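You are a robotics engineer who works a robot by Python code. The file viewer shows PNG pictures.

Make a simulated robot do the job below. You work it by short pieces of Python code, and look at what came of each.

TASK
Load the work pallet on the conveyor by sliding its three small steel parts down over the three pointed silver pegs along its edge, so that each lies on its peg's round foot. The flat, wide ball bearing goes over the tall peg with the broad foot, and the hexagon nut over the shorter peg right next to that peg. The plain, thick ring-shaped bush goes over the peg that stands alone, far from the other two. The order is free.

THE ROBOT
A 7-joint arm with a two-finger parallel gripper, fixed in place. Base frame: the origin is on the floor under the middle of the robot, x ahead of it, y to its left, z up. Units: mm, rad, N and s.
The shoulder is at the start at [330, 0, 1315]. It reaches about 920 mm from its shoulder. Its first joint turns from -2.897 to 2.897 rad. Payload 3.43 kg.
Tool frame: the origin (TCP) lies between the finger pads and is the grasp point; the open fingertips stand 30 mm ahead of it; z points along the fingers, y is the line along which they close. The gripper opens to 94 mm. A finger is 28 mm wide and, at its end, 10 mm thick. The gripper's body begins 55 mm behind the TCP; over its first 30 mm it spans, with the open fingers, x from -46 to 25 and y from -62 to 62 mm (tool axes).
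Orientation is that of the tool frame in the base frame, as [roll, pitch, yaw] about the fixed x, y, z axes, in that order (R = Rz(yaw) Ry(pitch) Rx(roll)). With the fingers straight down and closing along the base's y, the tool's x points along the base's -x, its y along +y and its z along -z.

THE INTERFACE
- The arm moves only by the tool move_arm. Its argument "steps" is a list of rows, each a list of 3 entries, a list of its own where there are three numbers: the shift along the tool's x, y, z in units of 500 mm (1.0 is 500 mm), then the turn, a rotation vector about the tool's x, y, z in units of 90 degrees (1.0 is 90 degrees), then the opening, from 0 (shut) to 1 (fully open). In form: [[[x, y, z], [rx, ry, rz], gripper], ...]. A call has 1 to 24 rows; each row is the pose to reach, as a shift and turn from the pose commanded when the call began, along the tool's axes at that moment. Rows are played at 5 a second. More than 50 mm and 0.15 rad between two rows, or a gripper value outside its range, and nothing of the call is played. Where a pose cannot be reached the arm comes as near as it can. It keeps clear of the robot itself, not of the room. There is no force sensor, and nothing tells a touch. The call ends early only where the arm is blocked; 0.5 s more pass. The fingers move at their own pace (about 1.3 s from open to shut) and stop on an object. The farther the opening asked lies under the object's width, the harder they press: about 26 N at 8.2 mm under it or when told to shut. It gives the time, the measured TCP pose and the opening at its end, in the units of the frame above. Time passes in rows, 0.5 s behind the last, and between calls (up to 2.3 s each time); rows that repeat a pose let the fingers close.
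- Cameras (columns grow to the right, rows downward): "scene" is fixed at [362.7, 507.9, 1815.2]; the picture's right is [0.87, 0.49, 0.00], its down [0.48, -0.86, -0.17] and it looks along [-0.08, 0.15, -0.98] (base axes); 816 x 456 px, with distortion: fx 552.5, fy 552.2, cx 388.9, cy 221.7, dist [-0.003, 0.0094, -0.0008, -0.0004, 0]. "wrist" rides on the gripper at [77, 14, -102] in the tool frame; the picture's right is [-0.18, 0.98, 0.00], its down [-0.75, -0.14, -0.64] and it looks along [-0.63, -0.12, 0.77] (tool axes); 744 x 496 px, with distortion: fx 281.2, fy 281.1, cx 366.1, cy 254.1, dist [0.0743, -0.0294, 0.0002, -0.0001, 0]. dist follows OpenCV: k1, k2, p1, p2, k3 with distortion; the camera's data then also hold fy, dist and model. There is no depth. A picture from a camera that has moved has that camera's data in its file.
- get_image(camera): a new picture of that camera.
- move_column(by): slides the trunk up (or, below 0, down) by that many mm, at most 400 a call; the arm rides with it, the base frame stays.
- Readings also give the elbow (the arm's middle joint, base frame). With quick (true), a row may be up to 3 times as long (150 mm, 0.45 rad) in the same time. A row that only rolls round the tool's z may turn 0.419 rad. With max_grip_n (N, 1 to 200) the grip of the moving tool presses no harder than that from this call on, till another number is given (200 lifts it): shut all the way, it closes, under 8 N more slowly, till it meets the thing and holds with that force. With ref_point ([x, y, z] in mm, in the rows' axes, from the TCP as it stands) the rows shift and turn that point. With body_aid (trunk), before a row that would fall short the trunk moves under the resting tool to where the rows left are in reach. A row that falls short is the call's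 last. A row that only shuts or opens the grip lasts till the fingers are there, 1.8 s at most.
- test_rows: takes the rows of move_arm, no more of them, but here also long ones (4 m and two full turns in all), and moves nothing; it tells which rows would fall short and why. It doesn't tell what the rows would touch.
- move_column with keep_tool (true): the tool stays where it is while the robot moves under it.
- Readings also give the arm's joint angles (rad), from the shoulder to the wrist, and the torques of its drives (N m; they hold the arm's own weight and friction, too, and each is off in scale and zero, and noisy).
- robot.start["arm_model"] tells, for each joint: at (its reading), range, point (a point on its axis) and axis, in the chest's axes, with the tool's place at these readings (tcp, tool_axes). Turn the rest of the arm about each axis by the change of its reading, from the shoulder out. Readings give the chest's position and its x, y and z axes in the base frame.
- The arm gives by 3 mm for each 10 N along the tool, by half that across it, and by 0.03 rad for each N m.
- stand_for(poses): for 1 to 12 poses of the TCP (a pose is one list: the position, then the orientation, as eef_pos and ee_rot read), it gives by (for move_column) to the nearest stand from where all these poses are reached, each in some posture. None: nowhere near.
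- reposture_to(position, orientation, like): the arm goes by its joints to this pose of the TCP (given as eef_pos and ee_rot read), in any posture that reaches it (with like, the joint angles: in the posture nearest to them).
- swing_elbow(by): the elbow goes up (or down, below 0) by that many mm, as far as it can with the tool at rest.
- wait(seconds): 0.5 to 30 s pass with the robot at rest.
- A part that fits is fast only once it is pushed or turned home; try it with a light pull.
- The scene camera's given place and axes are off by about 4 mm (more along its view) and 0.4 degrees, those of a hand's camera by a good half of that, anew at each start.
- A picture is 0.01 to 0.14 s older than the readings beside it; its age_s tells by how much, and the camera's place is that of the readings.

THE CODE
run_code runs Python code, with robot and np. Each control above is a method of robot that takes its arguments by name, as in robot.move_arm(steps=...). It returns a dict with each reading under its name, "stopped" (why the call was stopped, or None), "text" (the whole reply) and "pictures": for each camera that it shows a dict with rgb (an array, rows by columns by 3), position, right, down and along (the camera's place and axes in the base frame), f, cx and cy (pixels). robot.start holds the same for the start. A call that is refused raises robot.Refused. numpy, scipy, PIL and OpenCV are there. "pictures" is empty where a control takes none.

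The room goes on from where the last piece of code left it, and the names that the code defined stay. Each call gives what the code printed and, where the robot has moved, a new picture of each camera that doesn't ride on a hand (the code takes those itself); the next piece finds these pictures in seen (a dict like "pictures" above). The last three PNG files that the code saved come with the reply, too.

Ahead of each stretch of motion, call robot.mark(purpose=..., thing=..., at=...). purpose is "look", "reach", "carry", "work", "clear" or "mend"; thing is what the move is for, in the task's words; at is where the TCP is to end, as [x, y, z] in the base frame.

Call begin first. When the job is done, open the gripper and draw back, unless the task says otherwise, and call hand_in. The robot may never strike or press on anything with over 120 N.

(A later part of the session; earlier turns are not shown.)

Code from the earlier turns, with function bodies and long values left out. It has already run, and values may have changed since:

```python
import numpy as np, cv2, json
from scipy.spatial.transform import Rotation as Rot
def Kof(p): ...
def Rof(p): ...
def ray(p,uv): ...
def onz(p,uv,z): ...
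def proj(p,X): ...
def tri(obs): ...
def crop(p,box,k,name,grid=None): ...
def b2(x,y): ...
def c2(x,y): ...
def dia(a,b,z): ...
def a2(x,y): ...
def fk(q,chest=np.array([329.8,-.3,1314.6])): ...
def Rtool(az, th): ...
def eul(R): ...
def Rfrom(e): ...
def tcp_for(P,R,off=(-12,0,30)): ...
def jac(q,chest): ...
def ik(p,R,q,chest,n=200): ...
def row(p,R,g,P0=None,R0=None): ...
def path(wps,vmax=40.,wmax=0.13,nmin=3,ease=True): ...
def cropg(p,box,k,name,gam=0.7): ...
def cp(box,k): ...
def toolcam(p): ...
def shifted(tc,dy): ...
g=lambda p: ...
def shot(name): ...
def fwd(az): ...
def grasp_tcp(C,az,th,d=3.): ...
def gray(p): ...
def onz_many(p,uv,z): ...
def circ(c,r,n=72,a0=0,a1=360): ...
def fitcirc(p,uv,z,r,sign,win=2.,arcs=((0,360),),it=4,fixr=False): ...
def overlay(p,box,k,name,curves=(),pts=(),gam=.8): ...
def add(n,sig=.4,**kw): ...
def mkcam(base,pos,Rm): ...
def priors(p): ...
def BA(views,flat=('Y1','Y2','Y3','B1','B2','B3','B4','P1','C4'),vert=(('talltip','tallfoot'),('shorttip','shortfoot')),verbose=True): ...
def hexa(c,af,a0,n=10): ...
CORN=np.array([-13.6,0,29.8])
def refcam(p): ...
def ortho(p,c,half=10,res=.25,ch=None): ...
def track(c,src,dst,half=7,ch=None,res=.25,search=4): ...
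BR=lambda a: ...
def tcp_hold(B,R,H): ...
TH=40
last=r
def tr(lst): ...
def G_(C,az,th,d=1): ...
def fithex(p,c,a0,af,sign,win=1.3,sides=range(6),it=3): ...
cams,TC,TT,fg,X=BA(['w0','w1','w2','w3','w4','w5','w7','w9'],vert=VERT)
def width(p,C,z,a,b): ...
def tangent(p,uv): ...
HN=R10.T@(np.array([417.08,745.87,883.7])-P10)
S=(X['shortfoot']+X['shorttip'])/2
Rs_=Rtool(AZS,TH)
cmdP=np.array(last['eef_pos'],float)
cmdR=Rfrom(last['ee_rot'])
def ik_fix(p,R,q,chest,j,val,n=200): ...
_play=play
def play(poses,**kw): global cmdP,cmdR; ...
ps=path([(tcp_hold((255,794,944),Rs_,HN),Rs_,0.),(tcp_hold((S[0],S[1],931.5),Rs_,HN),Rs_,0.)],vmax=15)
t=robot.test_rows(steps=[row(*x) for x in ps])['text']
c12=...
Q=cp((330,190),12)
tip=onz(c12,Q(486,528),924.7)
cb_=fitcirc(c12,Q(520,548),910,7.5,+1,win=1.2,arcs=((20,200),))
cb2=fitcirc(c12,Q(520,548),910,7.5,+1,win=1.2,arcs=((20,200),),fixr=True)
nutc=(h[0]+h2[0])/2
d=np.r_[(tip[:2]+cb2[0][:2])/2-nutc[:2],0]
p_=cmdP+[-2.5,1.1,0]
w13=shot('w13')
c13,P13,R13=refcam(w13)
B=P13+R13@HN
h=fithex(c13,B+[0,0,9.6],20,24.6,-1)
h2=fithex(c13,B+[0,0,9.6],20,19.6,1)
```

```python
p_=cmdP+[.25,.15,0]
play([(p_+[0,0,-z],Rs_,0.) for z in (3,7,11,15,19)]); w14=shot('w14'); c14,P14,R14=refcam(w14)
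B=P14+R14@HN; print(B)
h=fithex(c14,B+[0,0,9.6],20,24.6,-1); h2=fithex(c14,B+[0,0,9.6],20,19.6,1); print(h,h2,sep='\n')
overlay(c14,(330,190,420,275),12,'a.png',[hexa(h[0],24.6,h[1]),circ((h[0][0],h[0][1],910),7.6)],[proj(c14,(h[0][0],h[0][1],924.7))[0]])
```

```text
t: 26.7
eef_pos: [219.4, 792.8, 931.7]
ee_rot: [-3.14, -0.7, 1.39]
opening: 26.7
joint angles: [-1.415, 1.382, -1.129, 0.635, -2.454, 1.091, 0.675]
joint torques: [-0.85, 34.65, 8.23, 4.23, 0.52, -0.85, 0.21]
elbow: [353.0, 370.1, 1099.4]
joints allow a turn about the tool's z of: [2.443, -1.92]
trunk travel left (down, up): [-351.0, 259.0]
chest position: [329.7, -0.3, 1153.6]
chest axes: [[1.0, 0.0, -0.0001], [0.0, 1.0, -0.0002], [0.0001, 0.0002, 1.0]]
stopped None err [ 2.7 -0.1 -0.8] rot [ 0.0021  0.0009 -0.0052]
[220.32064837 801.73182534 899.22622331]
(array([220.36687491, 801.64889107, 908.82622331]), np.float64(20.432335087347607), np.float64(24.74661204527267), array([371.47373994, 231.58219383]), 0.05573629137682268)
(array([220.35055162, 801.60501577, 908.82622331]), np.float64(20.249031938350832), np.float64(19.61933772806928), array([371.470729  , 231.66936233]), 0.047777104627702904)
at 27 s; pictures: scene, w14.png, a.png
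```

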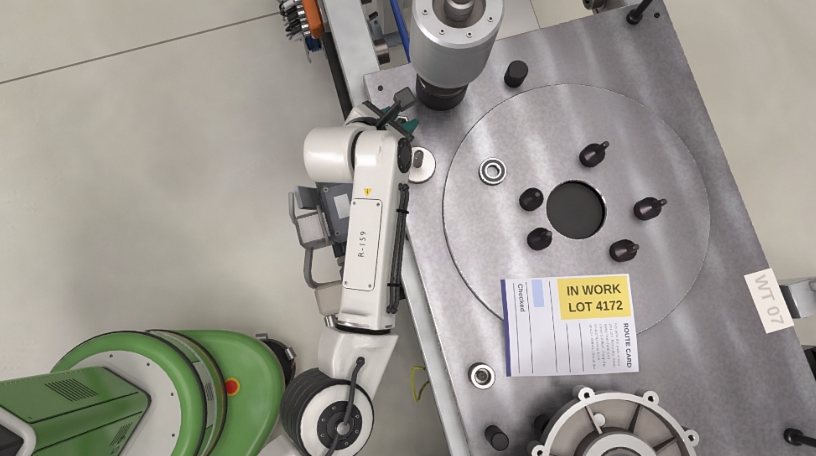

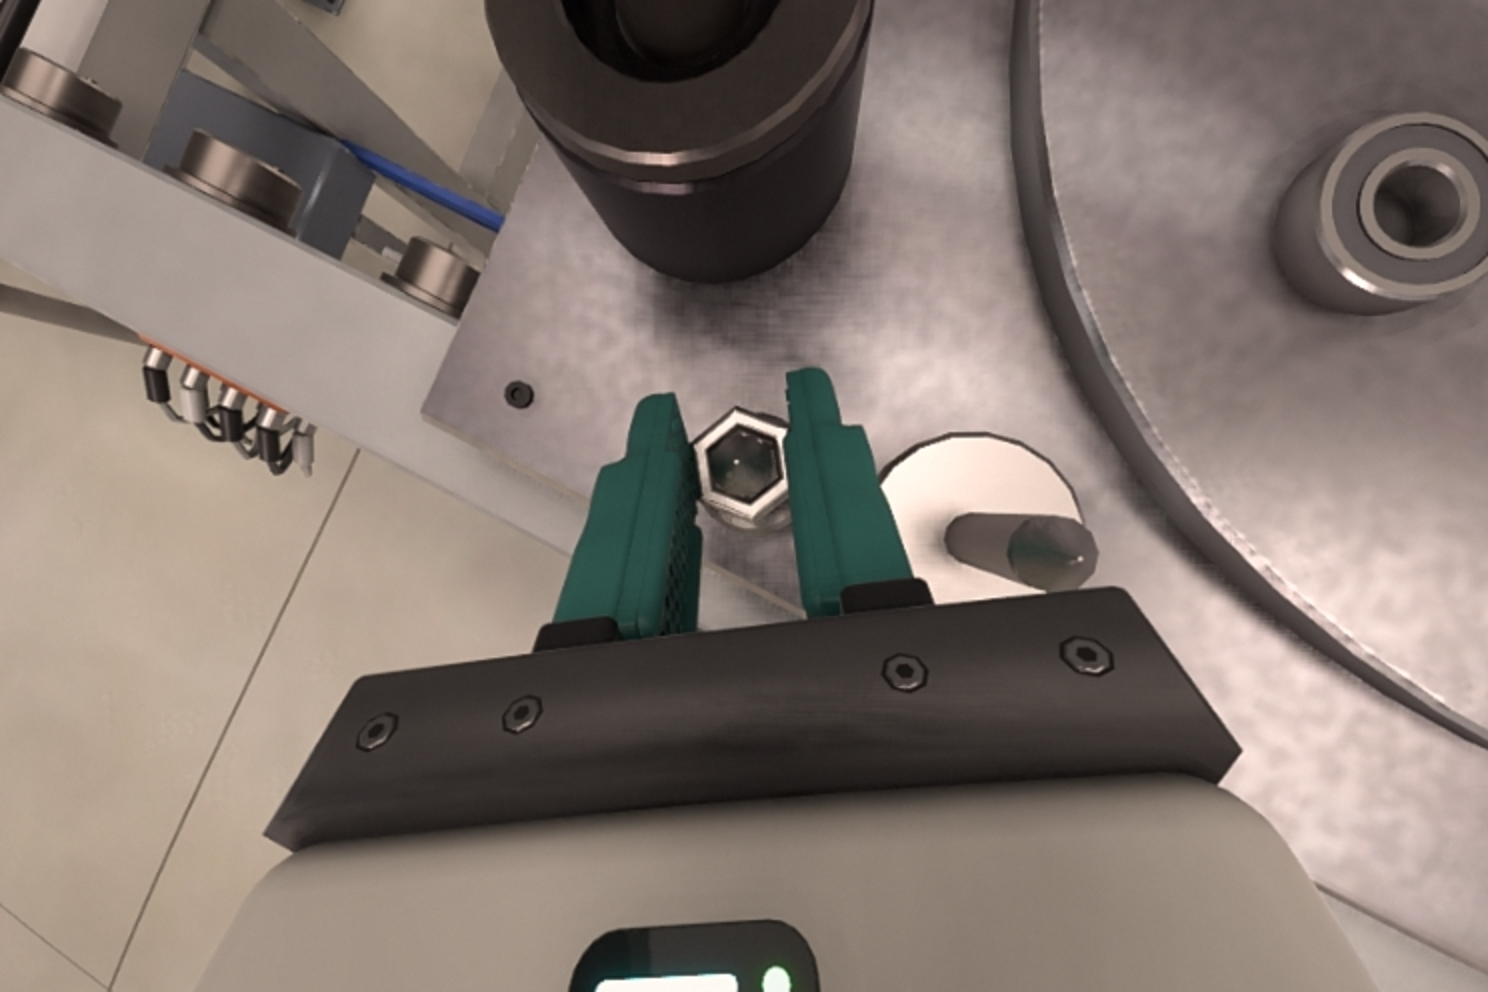

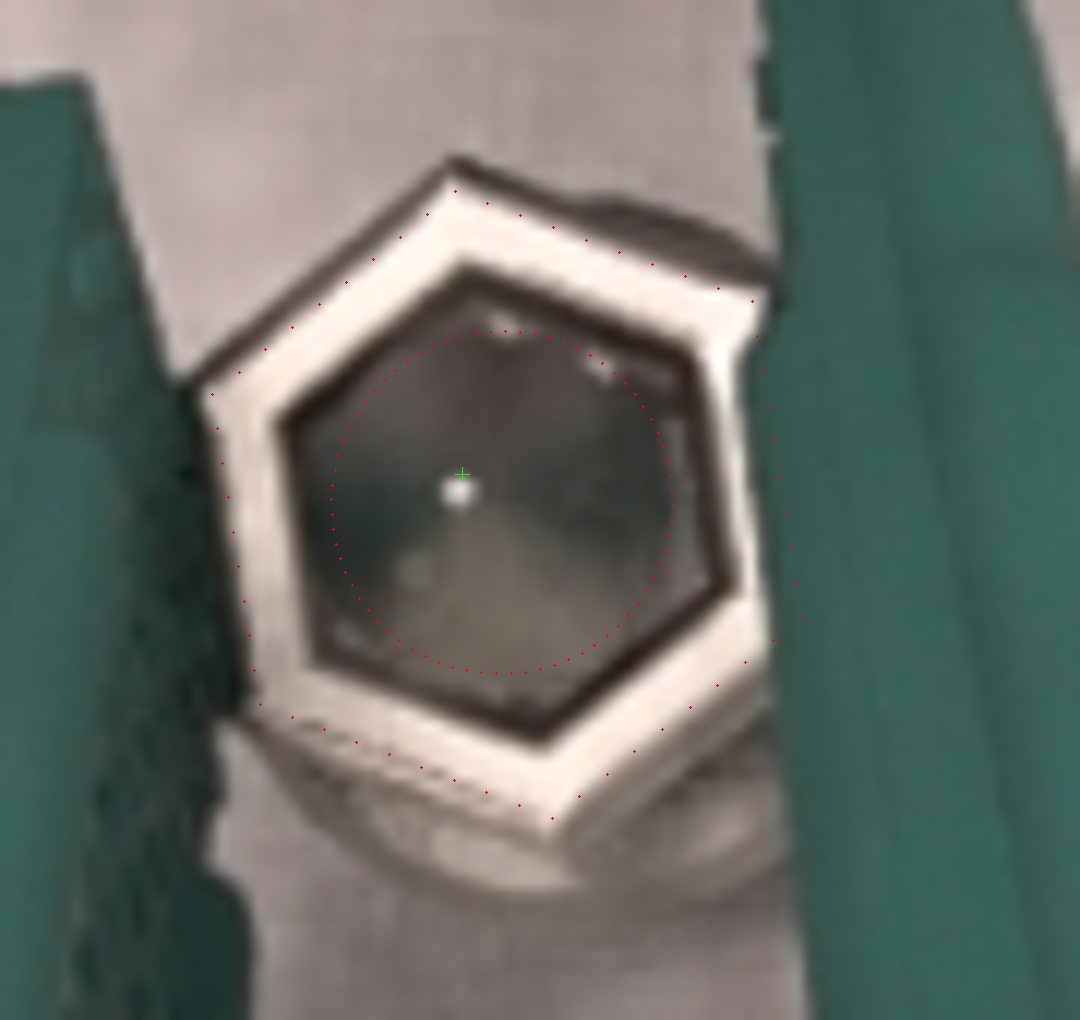

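```python
p_=cmdP+[-.3,-.45,0]
play([(p_+[0,0,-z],Rs_,0.) for z in (5,11,16,19,20.7)]); w15=shot('w15'); c15,P15,R15=refcam(w15)
B=P15+R15@HN; print(B)
h=fithex(c15,B+[0,0,9.6],20,24.6,-1); print(h)
overlay(c15,(330,190,420,275),12,'a.png',[hexa(h[0],24.6,h[1])],[proj(c15,(h[0][0],h[0][1],924.7))[0]])
for up,th in ((0,40),(50,40),(55,42)):
    q=np.array(last['joint angles']); ch=np.array([330,0,1157.+up]); print('up',up,th); lst=[]
    for C,az in [((220.5,800.7,880+max(up,53)),80),((300,805,935),80),((396,809.5,920),79),((396,809.5,885.5),79),((390,805,915),79),((330,780,958),82),((276.3,760.6,956),85),((276.3,760.6,880),85),((276.3,760.6,965),85)]:
        p,R=G_(C,az,th); p0,R0,_,_=fk(q,ch); rv=Rot.from_matrix(R0.T@R).as_rotvec(); lst.append((p-[0,0,up],R))
        for u in np.linspace(0,1,8)[1:]: q,e1,e2=ik(p0*(1-u)+p*u,R0@Rot.from_rotvec(rv*u).as_matrix(),q,ch,40)
        print('  ',C,q.round(2),round(e1,1))
    print(tr(lst))
```

```text
t: 28.0
eef_pos: [218.9, 791.5, 912.4]
ee_rot: [-3.138, -0.7, 1.39]
opening: 26.7
joint angles: [-1.424, 1.358, -1.138, 0.616, -2.463, 1.058, 0.682]
joint torques: [-1.12, 34.33, 7.59, 4.42, 0.59, -0.74, 0.14]
elbow: [350.2, 371.0, 1091.4]
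joints allow a turn about the tool's z of: [2.443, -3.316]
trunk travel left (down, up): [-351.0, 259.0]
chest position: [329.7, -0.3, 1153.6]
chest axes: [[1.0, 0.0, -0.0001], [0.0, 1.0, -0.0002], [0.0001, 0.0002, 1.0]]
stopped None err [ 2.5 -0.9  0.6] rot [ 0.0023  0.0024 -0.004 ]
[219.29672805 800.69709119 878.95804182]
(array([219.25145946, 800.72399446, 888.55804182]), np.float64(20.929082528231515), np.float64(24.62459212909911), array([371.23998766, 231.4570406 ]), 0.09848271826700117)
up 0 40
   (220.5, 800.7, 933) [-1.41  1.42 -1.12  0.65 -2.43  1.14  0.66] 0.0
   (300, 805, 935) [-1.27  1.4  -1.11  0.71 -2.39  1.12  0.56] 0.0
   (396, 809.5, 920) [-1.15  1.37 -1.08  0.66 -2.34  1.04  0.4 ] 0.0
   (396, 809.5, 885.5) [-1.16  1.33 -1.09  0.63 -2.36  0.99  0.4 ] 0.0
   (390, 805, 915) [-1.14  1.36 -1.09  0.7  -2.35  1.06  0.43] 0.0
   (330, 780, 958) [-1.12  1.39 -1.12  0.93 -2.35  1.2   0.55] 0.0
   (276.3, 760.6, 956) [-1.14  1.38 -1.15  1.04 -2.36  1.25  0.63] 0.0
   (276.3, 760.6, 880) [-1.15  1.27 -1.19  1.02 -2.43  1.14  0.65] 0.0
   (276.3, 760.6, 965) [-1.15  1.39 -1.14  1.04 -2.36  1.26  0.62] 0.0
every row is in reach
up 50 40
   (220.5, 800.7, 933) [-1.43  1.36 -1.14  0.61 -2.46  1.06  0.67] 0.0
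   (300, 805, 935) [-1.28  1.34 -1.13  0.68 -2.42  1.04  0.57] 0.0
   (396, 809.5, 920) [-1.17  1.31 -1.09  0.61 -2.36  0.96  0.39] 0.0
   (396, 809.5, 885.5) [-1.19  1.28 -1.09  0.54 -2.37  0.89  0.38] 0.0
   (390, 805, 915) [-1.16  1.3  -1.11  0.65 -2.37  0.97  0.43] 0.0
   (330, 780, 958) [-1.12  1.32 -1.15  0.92 -2.39  1.13  0.57] 0.0
   (276.3, 760.6, 956) [-1.14  1.31 -1.18  1.03 -2.41  1.18  0.64] 0.0
   (276.3, 760.6, 880) [-1.16  1.21 -1.22  0.96 -2.47  1.06  0.65] 0.0
   (276.3, 760.6, 965) [-1.14  1.32 -1.17  1.04 -2.4   1.19  0.64] 0.0
every row is in reach
up 55 42
   (220.5, 800.7, 935) [-1.4   1.34 -1.16  0.67 -2.49  1.05  0.72] 0.0
   (300, 805, 935) [-1.26  1.32 -1.15  0.73 -2.44  1.02  0.62] 0.0
   (396, 809.5, 920) [-1.14  1.3  -1.12  0.66 -2.38  0.93  0.44] 0.0
   (396, 809.5, 885.5) [-1.17  1.26 -1.12  0.59 -2.39  0.86  0.43] 0.0
   (390, 805, 915) [-1.13  1.28 -1.14  0.7  -2.4   0.94  0.48] 0.0
   (330, 780, 958) [-1.1   1.31 -1.18  0.96 -2.41  1.1   0.61] 0.0
   (276.3, 760.6, 956) [-1.13  1.3  -1.2   1.07 -2.43  1.15  0.68] 0.0
   (276.3, 760.6, 880) [-1.14  1.2  -1.24  1.   -2.5   1.03  0.69] 0.0
   (276.3, 760.6, 965) [-1.13  1.31 -1.2   1.07 -2.43  1.17  0.68] 0.0
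every row is in reach
at 28 s; pictures: scene, w15.png, a.png
```

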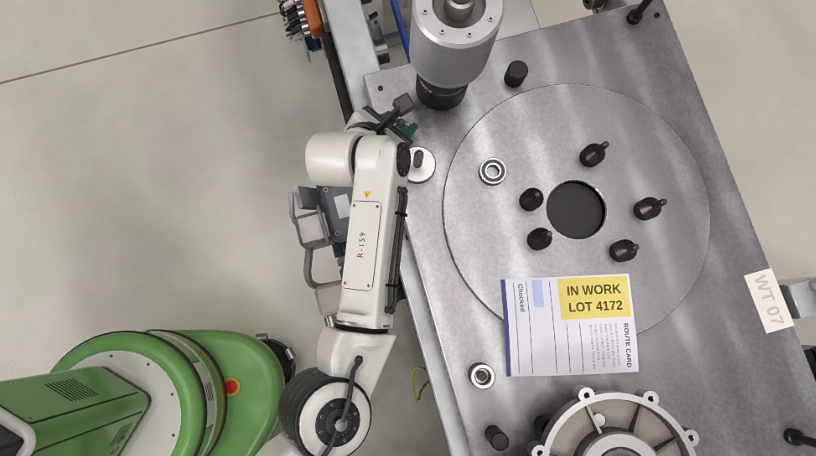

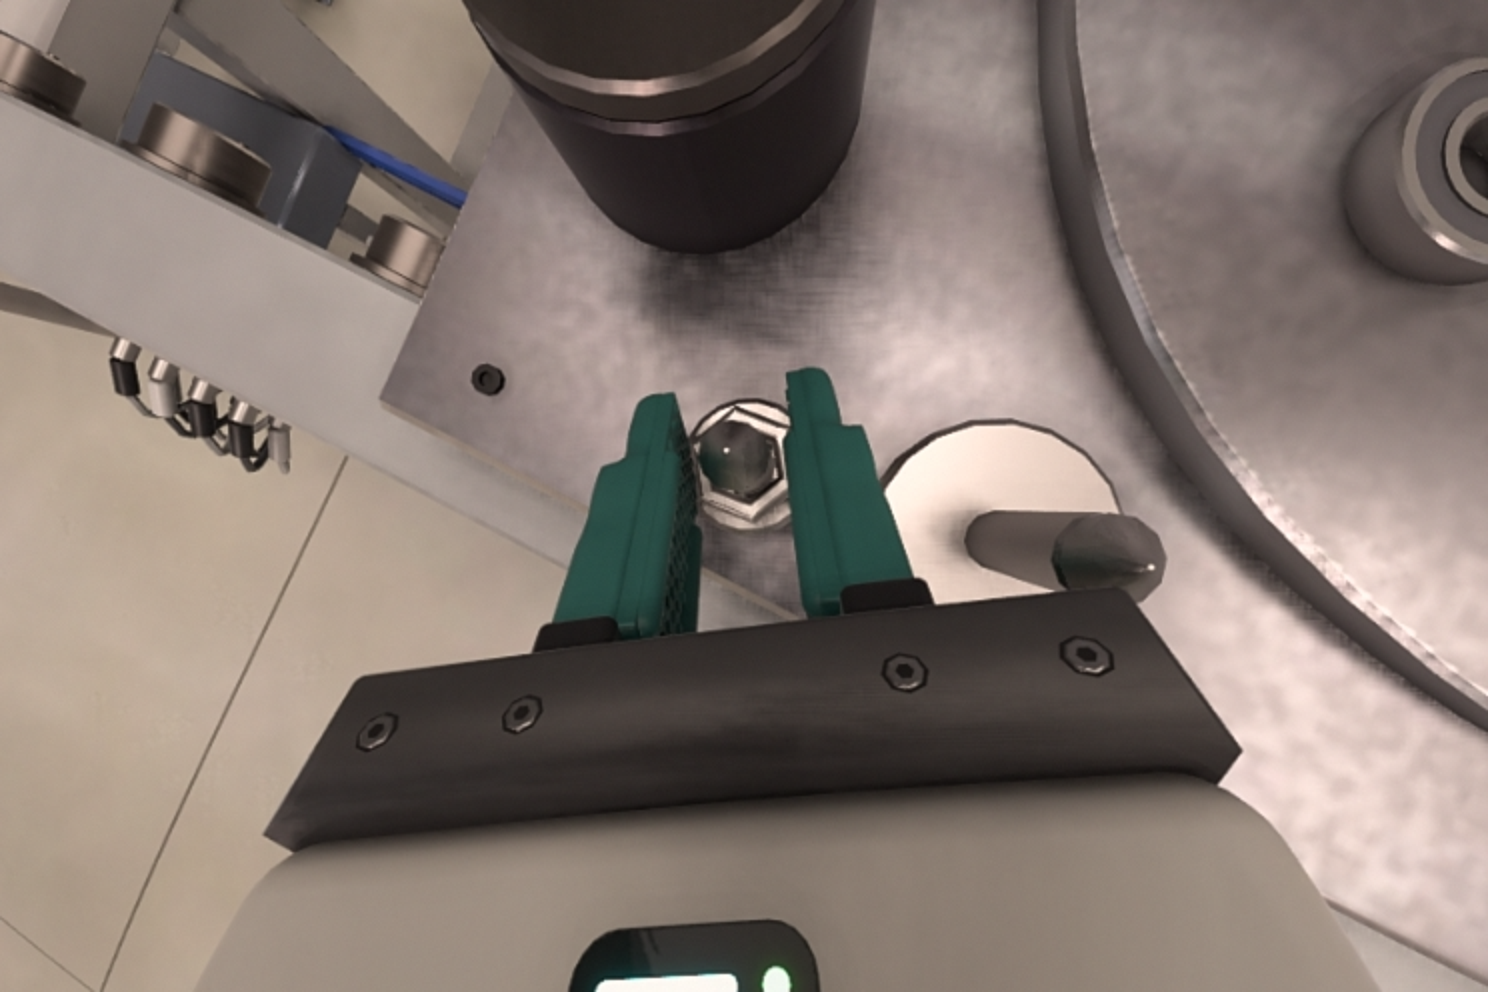

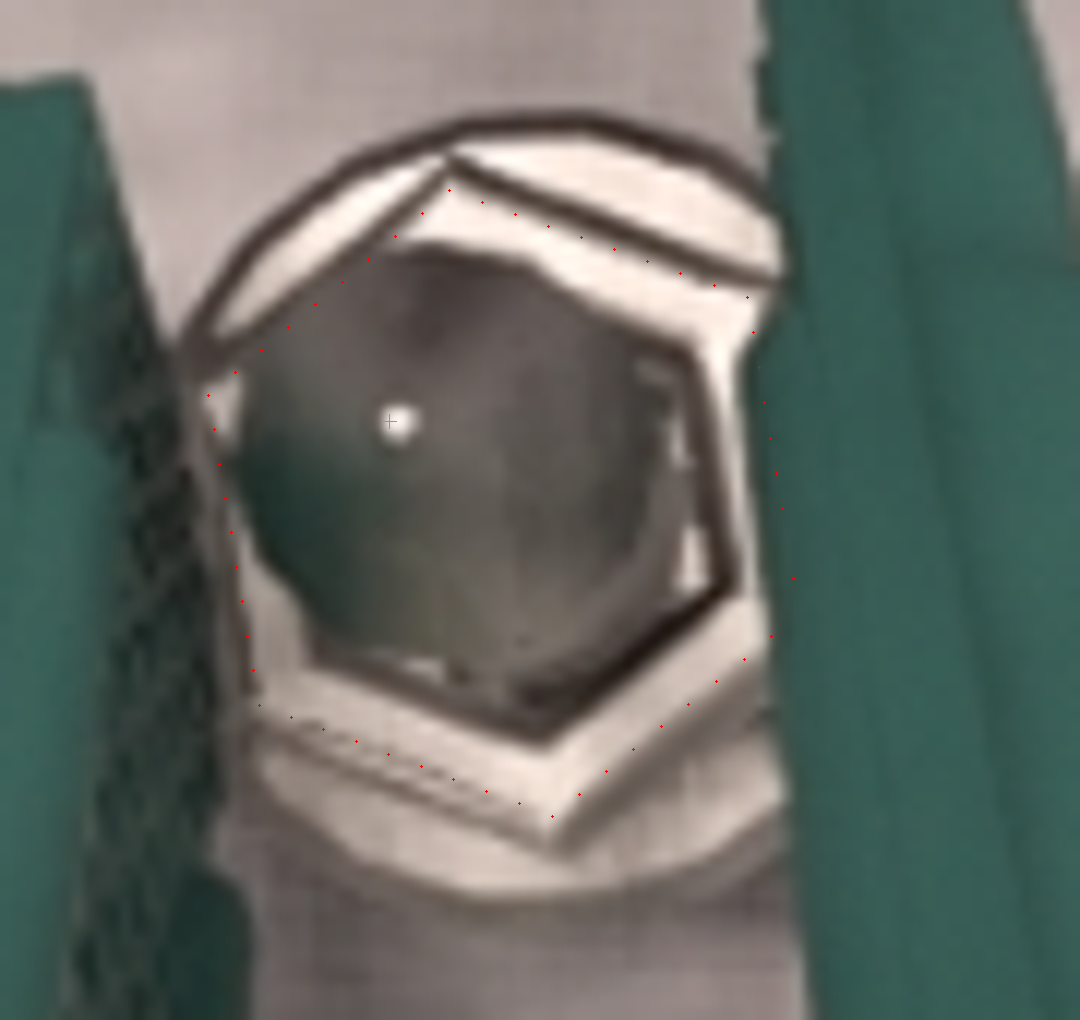

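```python
robot.mark(purpose='clear',thing='hexagon nut',at=[float(x) for x in cmdP+[0,0,55]])
play([(cmdP.copy(),cmdR,.41)]); w16=shot('w16')
r=robot.move_column(by=55); last=r; print(r['text'],r['stopped']); cmdP=cmdP+[0,0,55]
w17=shot('w17'); c17,P17,R17=refcam(w17); print(P17-cmdP, P17+R17@CORN)
cropg(w16,(330,190,420,275),12,'a.png',.8)
```

```text
t: 28.8
eef_pos: [218.8, 791.7, 912.0]
ee_rot: [-3.138, -0.7, 1.39]
opening: 39.0
joint angles: [-1.424, 1.358, -1.138, 0.613, -2.463, 1.058, 0.681]
joint torques: [-0.71, 34.17, 7.3, 3.92, 0.51, -0.75, 0.12]
elbow: [349.8, 366.8, 1088.5]
joints allow a turn about the tool's z of: [2.443, -3.316]
trunk travel left (down, up): [-351.0, 259.0]
chest position: [329.7, -0.3, 1153.6]
chest axes: [[1.0, 0.0, -0.0001], [0.0, 1.0, -0.0002], [0.0001, 0.0002, 1.0]]
stopped None err [ 2.4 -0.7  0.2] rot [ 0.0023  0.0024 -0.004 ]
t: 30.1
eef_pos: [218.5, 791.7, 966.1]
ee_rot: [-3.14, -0.7, 1.39]
opening: 39.0
joint angles: [-1.426, 1.353, -1.129, 0.614, -2.471, 1.058, 0.681]
joint torques: [-0.05, 34.94, 7.68, 3.98, 0.62, -0.63, 0.16]
elbow: [348.8, 366.6, 1146.5]
trunk travel left (down, up): [-406.0, 204.0]
chest position: [330.0, -0.8, 1210.6]
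chest axes: [[1.0, 0.0, -0.0001], [0.0, 1.0, -0.0002], [0.0001, 0.0002, 1.0]] None
[ 1.4191822  -1.25601286 -0.21027275] [219.24217461 799.85469283 935.06979963]
at 30 s; pictures: scene, w16.png, w17.png, a.png
```

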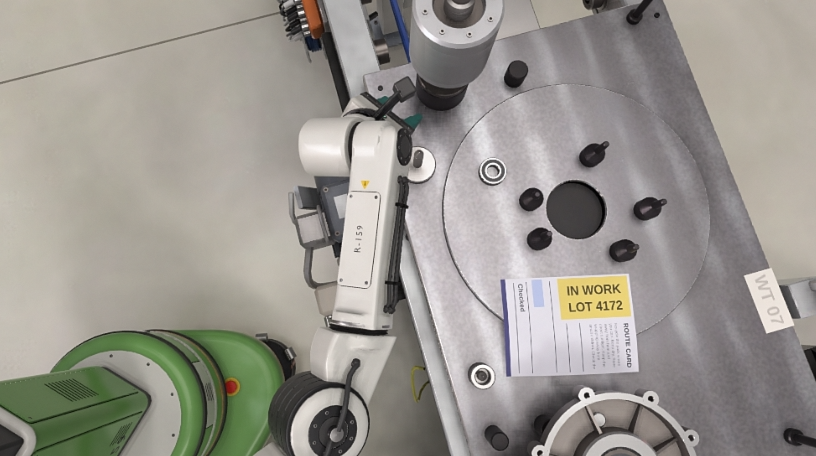

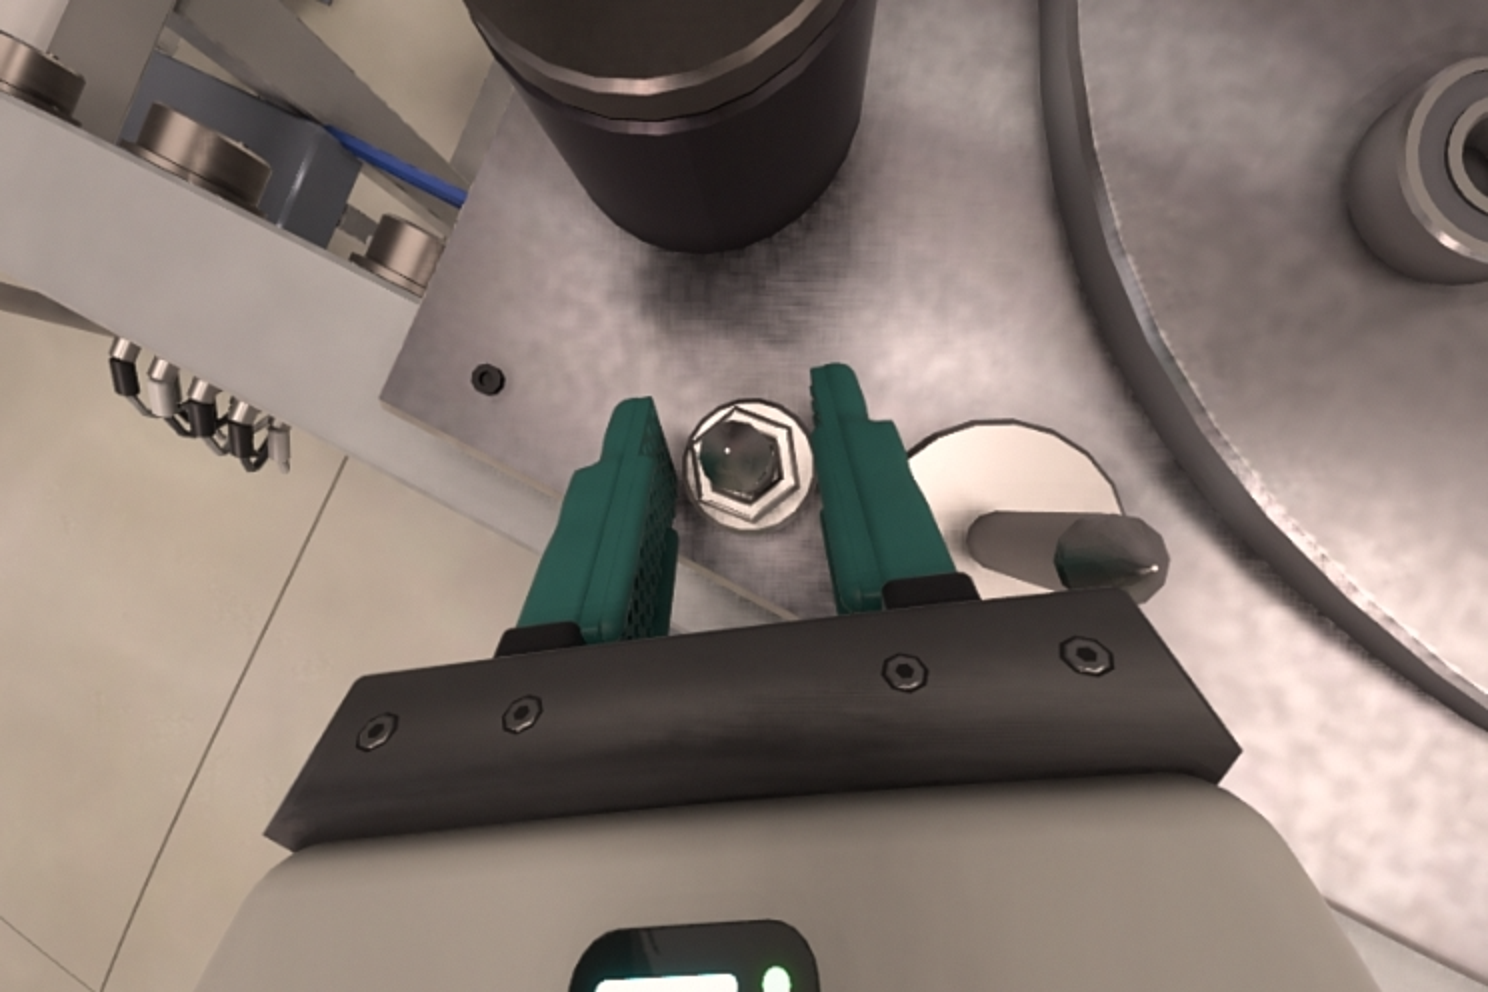

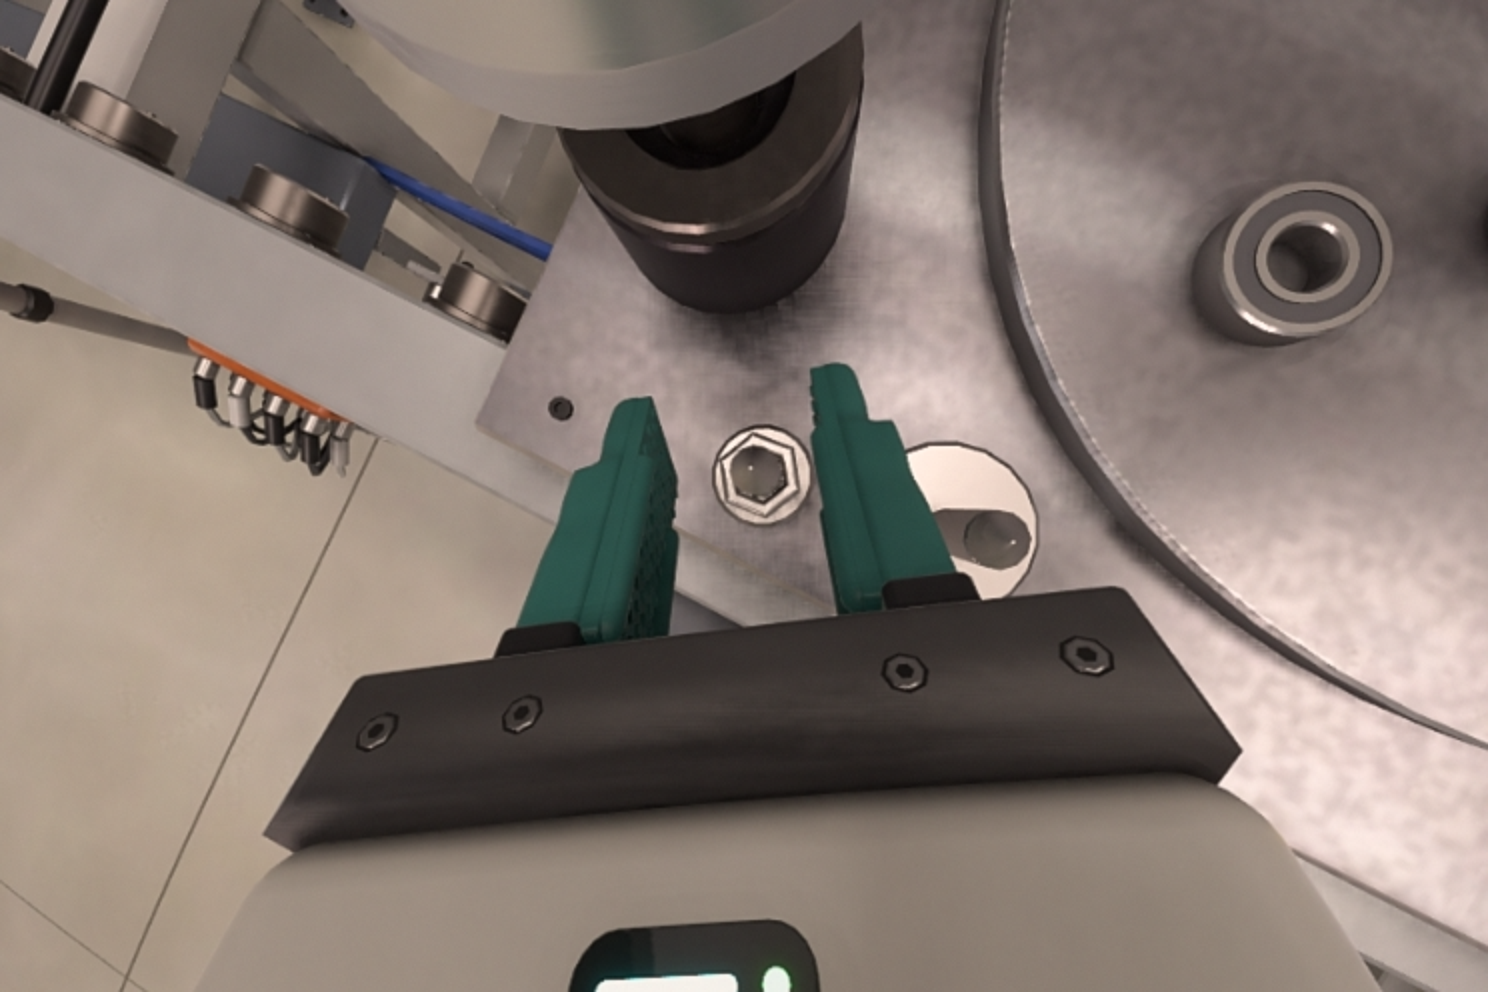

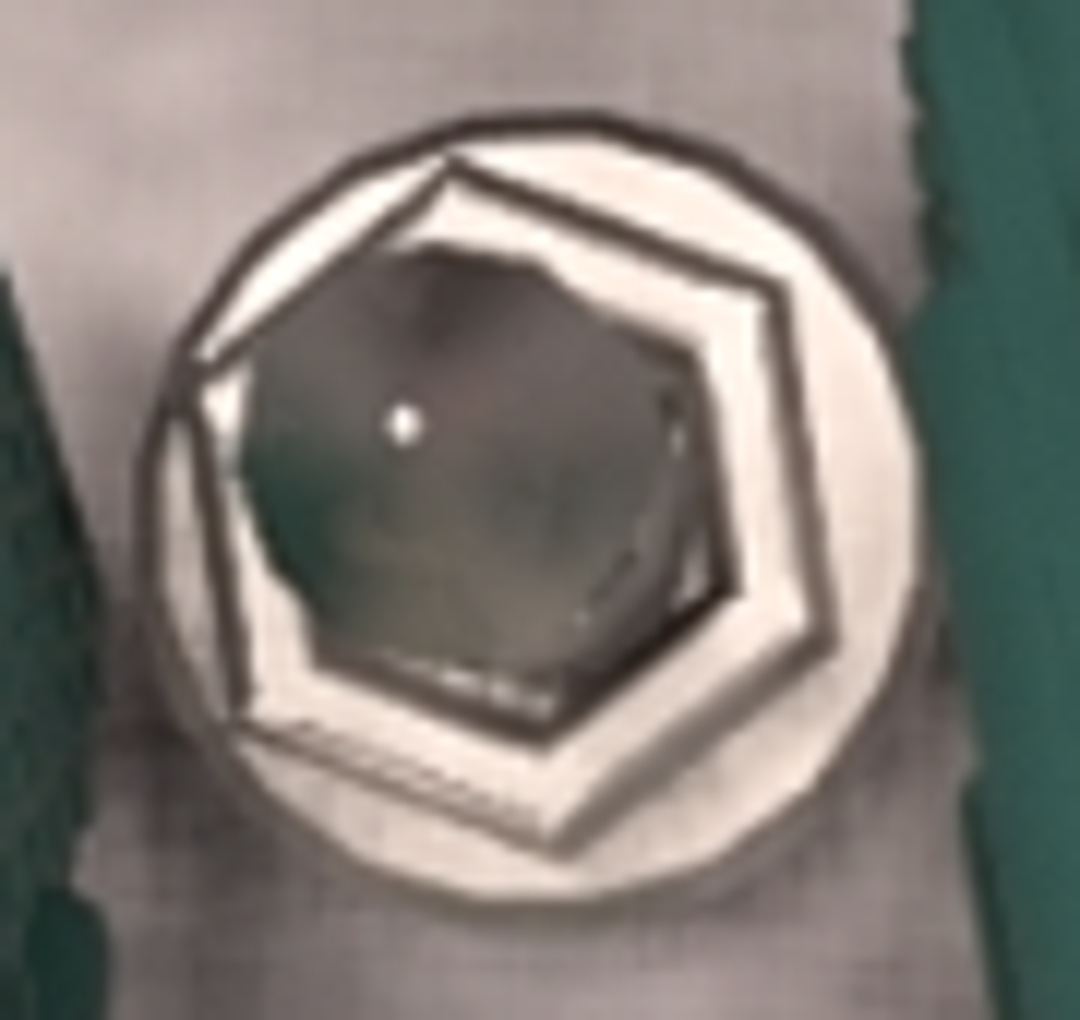

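```python
cmdP=cmdP+[2.0,-.5,0]; cmdR=Rot.from_rotvec([.002,.0015,-.004]).as_matrix()@cmdR
bias=np.array([0,-.5,.1]); AZB=80; Rr=Rtool(AZB,TH); Be=X['bear']
pb=grasp_tcp((Be[0],Be[1]-.2,885.2),AZB,TH,d=1.5)-bias
wp=[(grasp_tcp((305,802,936),AZB,TH,1.5),Rr,.58),(grasp_tcp((375,807,922),AZB,TH,1.5),Rr,.68),(pb+[0,0,20],Rr,.68)]
ps=path(wp,vmax=28); print(np.array([x[0]+x[1]@CORN for x in ps]).round())
t=robot.test_rows(steps=[row(*x) for x in ps]+[row(pb,Rr,.6)])['text']; print(t)
if 'every row' in t:
    robot.mark(purpose='reach',thing='ball bearing',at=[float(x) for x in pb])
    play(ps); w18=shot('w18'); c18,P18,R18=refcam(w18)
    uv=proj(c18,Be)[0]; a=fitcirc(c18,uv,896.2,19.9,1,win=1.5); b=fitcirc(c18,uv,896.2,13.85,-1,win=1.5); print(a,b,P18-cmdP,sep='\n')
```

```text
[[234. 801. 936.]
 [258. 801. 936.]
 [286. 801. 936.]
 [314. 801. 936.]
 [343. 802. 931.]
 [370. 805. 924.]
 [387. 807. 913.]
 [396. 808. 905.]]
every row is in reach
t: 32.7
eef_pos: [394.6, 799.4, 937.3]
ee_rot: [3.138, -0.693, 1.401]
opening: 63.9
joint angles: [-1.175, 1.295, -1.103, 0.578, -2.337, 0.918, 0.36]
joint torques: [0.34, 35.45, 7.77, 5.03, 0.87, -0.89, 0.12]
elbow: [439.1, 345.0, 1125.1]
joints allow a turn about the tool's z of: [2.793, -3.316]
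trunk travel left (down, up): [-406.0, 204.0]
chest position: [330.1, -0.8, 1210.6]
chest axes: [[1.0, 0.0, -0.0001], [0.0, 1.0, -0.0002], [0.0001, 0.0002, 1.0]]
stopped None err [ 0.4 -0.3  0.6] rot [-0.0055 -0.0018  0.0024]
(array([395.38467441, 808.70050034, 896.2       ]), np.float64(19.87181099013674), array([373.81092482, 233.41436969]), 0.0014751601291589367)
(array([395.37840401, 808.71686024, 896.2       ]), np.float64(13.88218597731863), array([373.79251958, 233.39172645]), 0.003776774365926272)
[-0.08021964 -0.65622275  0.20713727]
at 33 s; pictures: scene, w18.png
```

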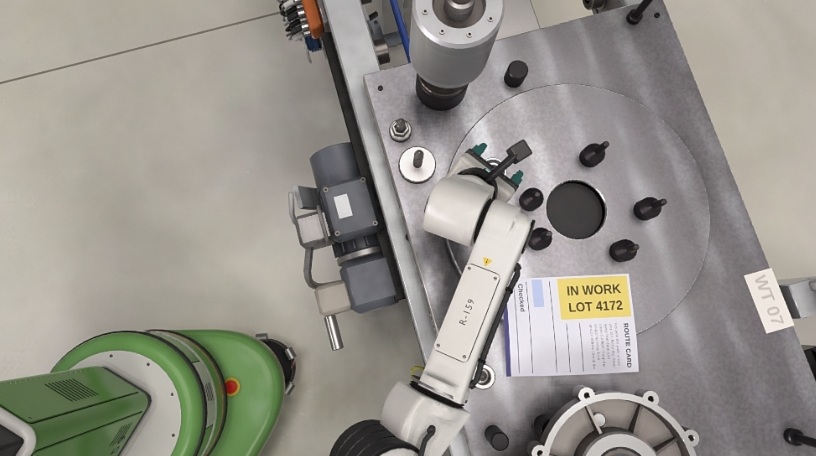

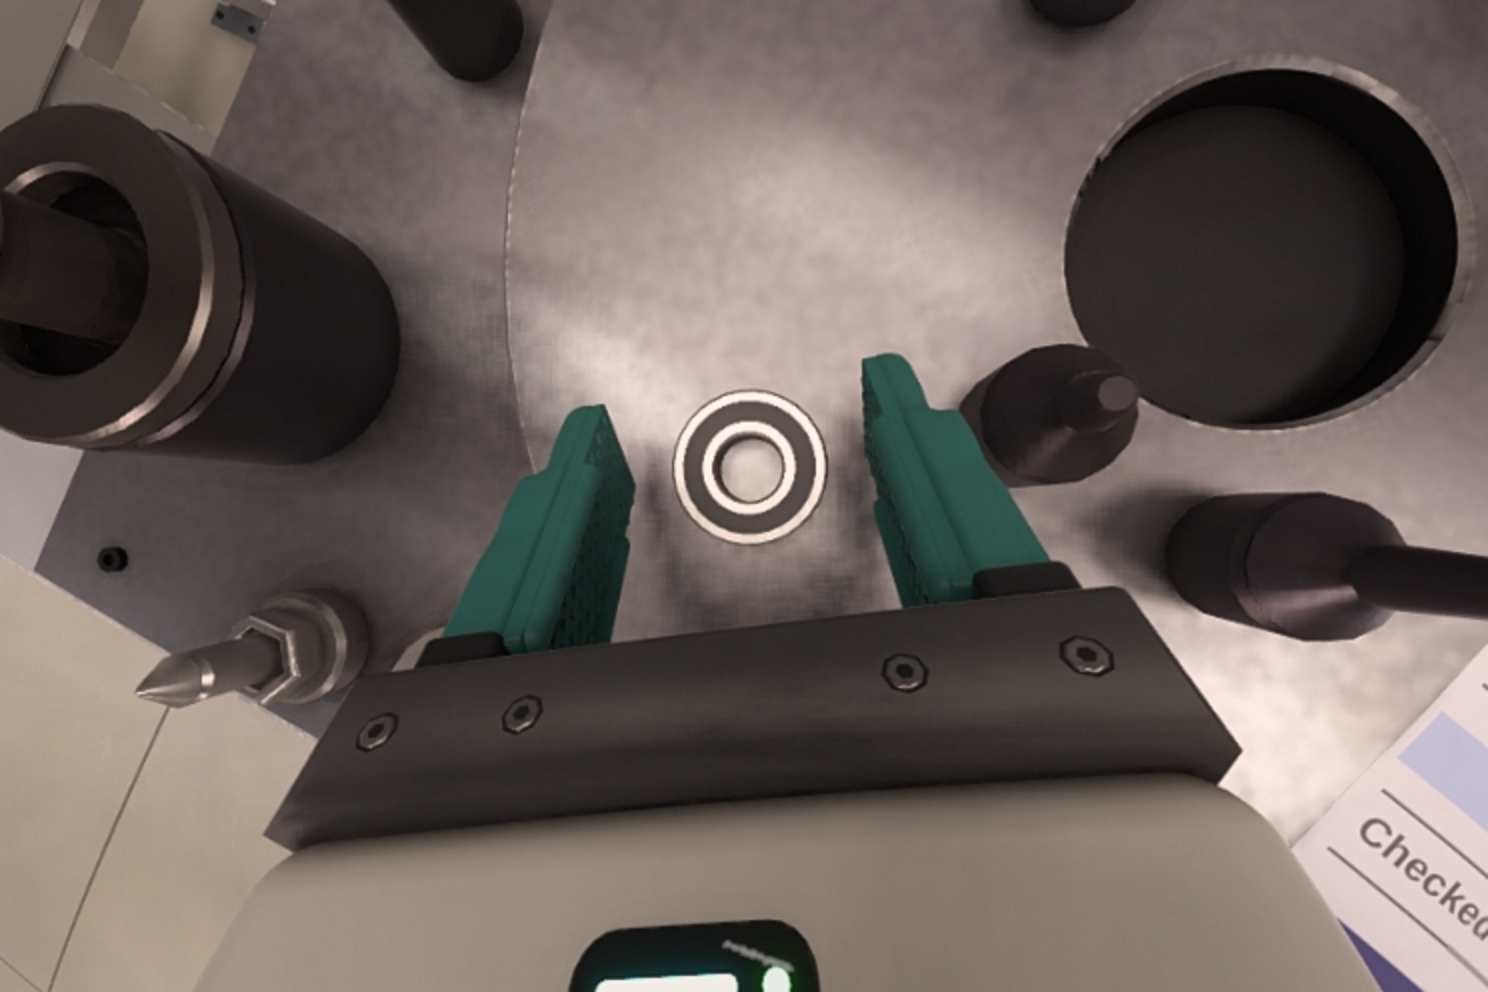

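```python
pb=pb+[-.5,-.4,0]
play([(pb+[0,0,11],Rr,.65),(pb+[0,0,3],Rr,.62),(pb,Rr,.60),(pb,Rr,0.)]); w19=shot('w19'); c19,P19,R19=refcam(w19)
uv=proj(c19,Be)[0]; a=fitcirc(c19,uv,896.2,19.9,1,win=1.5); b=fitcirc(c19,uv,896.2,13.85,-1,win=1.5); print(a,b,P19-cmdP,sep='\n')
cb=(a[0]+b[0])/2; b0=np.array([cb[0],cb[1],883.7]); HR=R19.T@(b0-P19); print(HR)
TP=np.array([275.9,760.7])
wp=[(tcp_hold(b0+[-2,-1,22],Rr,HR),Rr,0.),(tcp_hold((352,789,955),Rr,HR),Rr,0.),(tcp_hold((300,770,962),Rr,HR),Rr,0.),(tcp_hold((*TP,954),Rr,HR),Rr,0.)]
ps=path(wp,vmax=24); print(np.array([x[0]+x[1]@HR for x in ps]).round())
print(robot.test_rows(steps=[row(*x) for x in ps])['text'])
```

```text
t: 34.8
eef_pos: [393.8, 798.9, 916.6]
ee_rot: [3.14, -0.692, 1.399]
opening: 46.6
joint angles: [-1.194, 1.276, -1.103, 0.532, -2.339, 0.876, 0.347]
joint torques: [-0.9, 33.44, 6.57, 4.08, 0.87, -0.83, 0.08]
elbow: [433.1, 350.2, 1121.6]
joints allow a turn about the tool's z of: [2.793, -3.316]
trunk travel left (down, up): [-406.0, 204.0]
chest position: [330.0, -0.8, 1210.6]
chest axes: [[1.0, 0.0, -0.0001], [0.0, 1.0, -0.0002], [0.0001, 0.0002, 1.0]]
stopped None err [ 0.1 -0.4 -0.1] rot [-0.0063 -0.0001  0.0017]
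(array([394.87410316, 808.19600452, 896.2       ]), np.float64(19.988662923310244), array([370.87652687, 230.61855306]), 0.00559646493386623)
(array([394.88553975, 808.21557823, 896.2       ]), np.float64(13.97487823068893), array([370.88553299, 230.57641755]), 0.0016732698489496656)
[-0.34867822 -0.847318    0.50810102]
[-13.80329491  -0.21790201  32.05155006]
[[394. 809. 895.]
 [391. 807. 913.]
 [379. 801. 934.]
 [361. 793. 950.]
 [343. 786. 957.]
 [322. 778. 961.]
 [299. 770. 962.]
 [284. 764. 958.]
 [276. 761. 954.]]
every row is in reach
at 35 s; pictures: scene, w19.png
```

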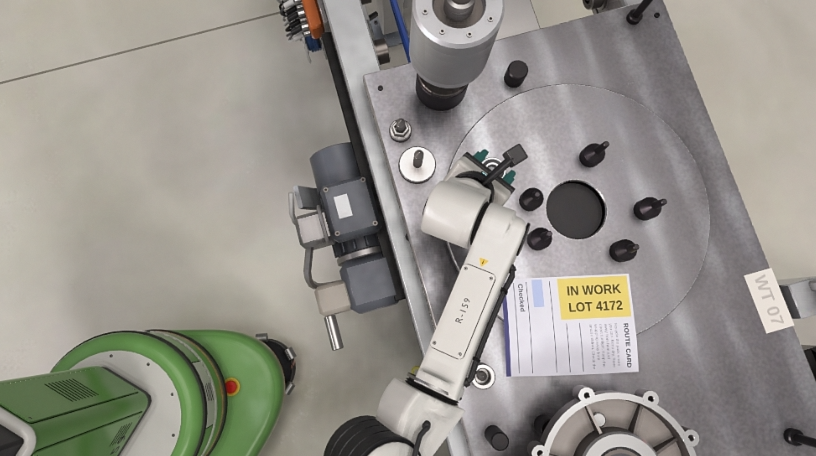

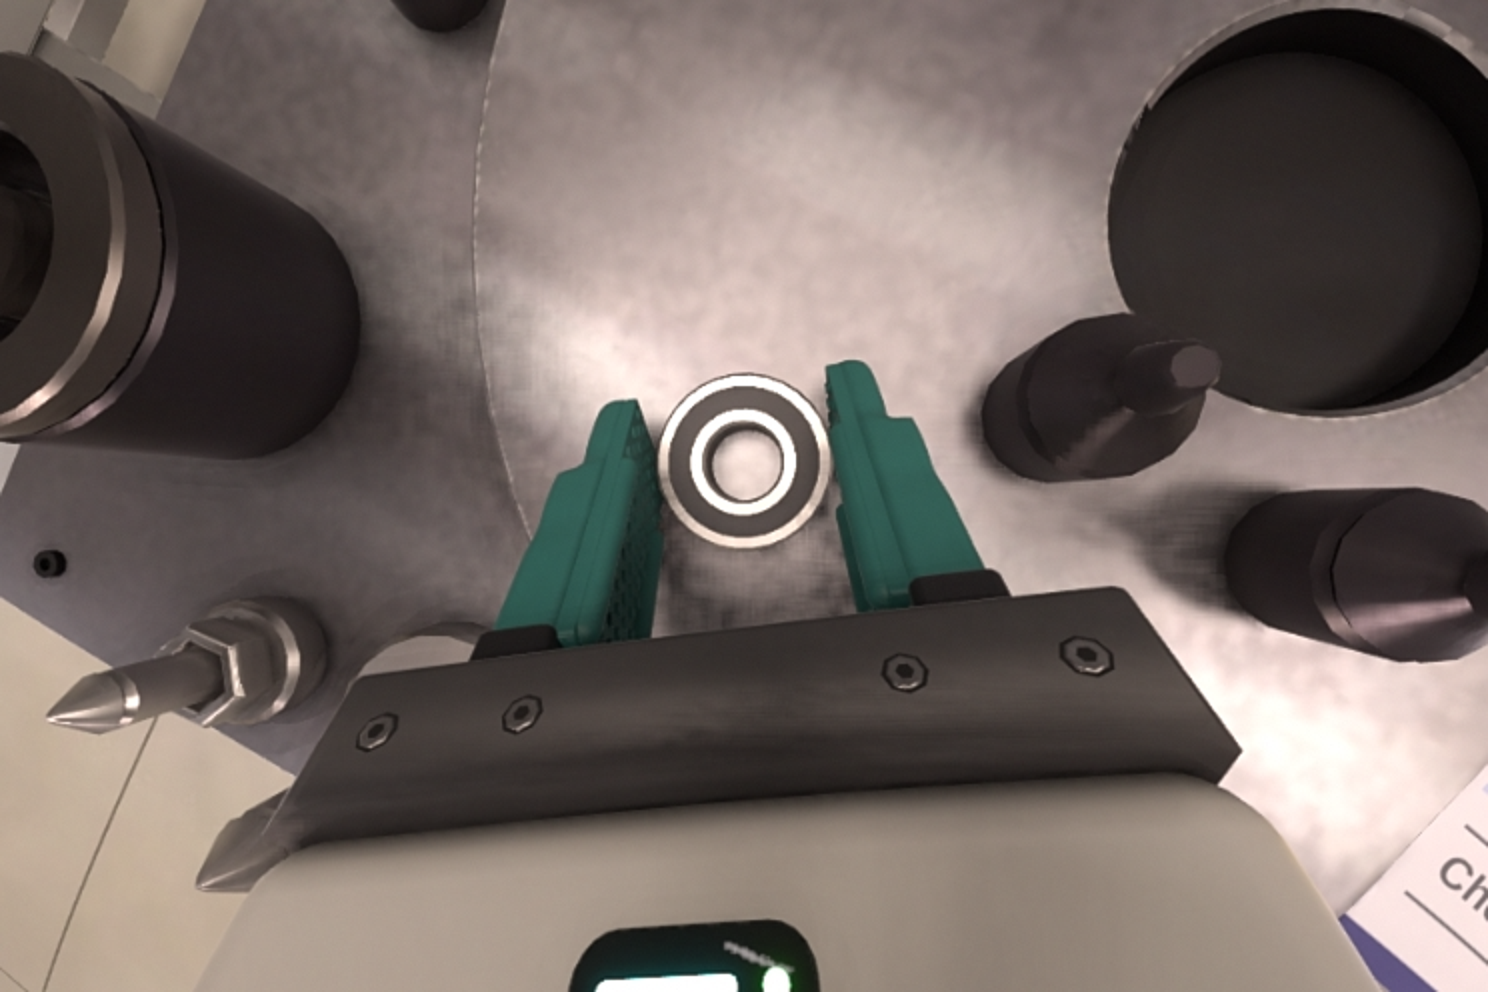

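```python
robot.mark(purpose='carry',thing='ball bearing',at=[float(x) for x in tcp_hold((*TP,878.3),Rr,HR)])
play(ps); w20=shot('w20'); c20,P20,R20=refcam(w20)
B=P20+R20@HR; print(B)
uv=proj(c20,B+[0,0,12.5])[0]; a=fitcirc(c20,uv,B[2]+12.5,19.9,1,win=1.5); b=fitcirc(c20,uv,B[2]+12.5,13.85,-1,win=1.5); print(a,b,sep='\n')
overlay(c20,(320,180,425,285),10,'a.png',[circ(a[0],19.95),circ((a[0][0],a[0][1],B[2]),10),circ((a[0][0],a[0][1],931),8)],[proj(c20,(a[0][0],a[0][1],946.7))[0]])
```

```text
t: 37.1
eef_pos: [274.0, 752.0, 987.3]
ee_rot: [3.138, -0.692, 1.401]
opening: 46.6
joint angles: [-1.173, 1.316, -1.187, 1.011, -2.45, 1.216, 0.738]
joint torques: [-0.21, 33.14, 11.44, 3.5, 0.46, -0.98, 0.14]
elbow: [438.6, 350.5, 1130.9]
joints allow a turn about the tool's z of: [2.443, -1.222]
trunk travel left (down, up): [-406.0, 204.0]
chest position: [330.5, 0.2, 1209.8]
chest axes: [[1.0, 0.0, -0.0001], [0.0, 1.0, -0.0002], [0.0001, 0.0002, 1.0]]
stopped None err [-0.4  0.7 -0. ] rot [-0.0065 -0.0017  0.0024]
[275.77011929 760.78694168 953.64274931]
(array([275.74727354, 760.77582437, 966.14274931]), np.float64(19.973412055553986), array([370.87464075, 230.63391817]), 0.0009445701656876082)
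(array([275.76614457, 760.80741313, 966.14274931]), np.float64(13.98962018036164), array([370.89000607, 230.56568674]), 0.005864276694786064)
at 37 s; pictures: scene, w20.png, a.png
```

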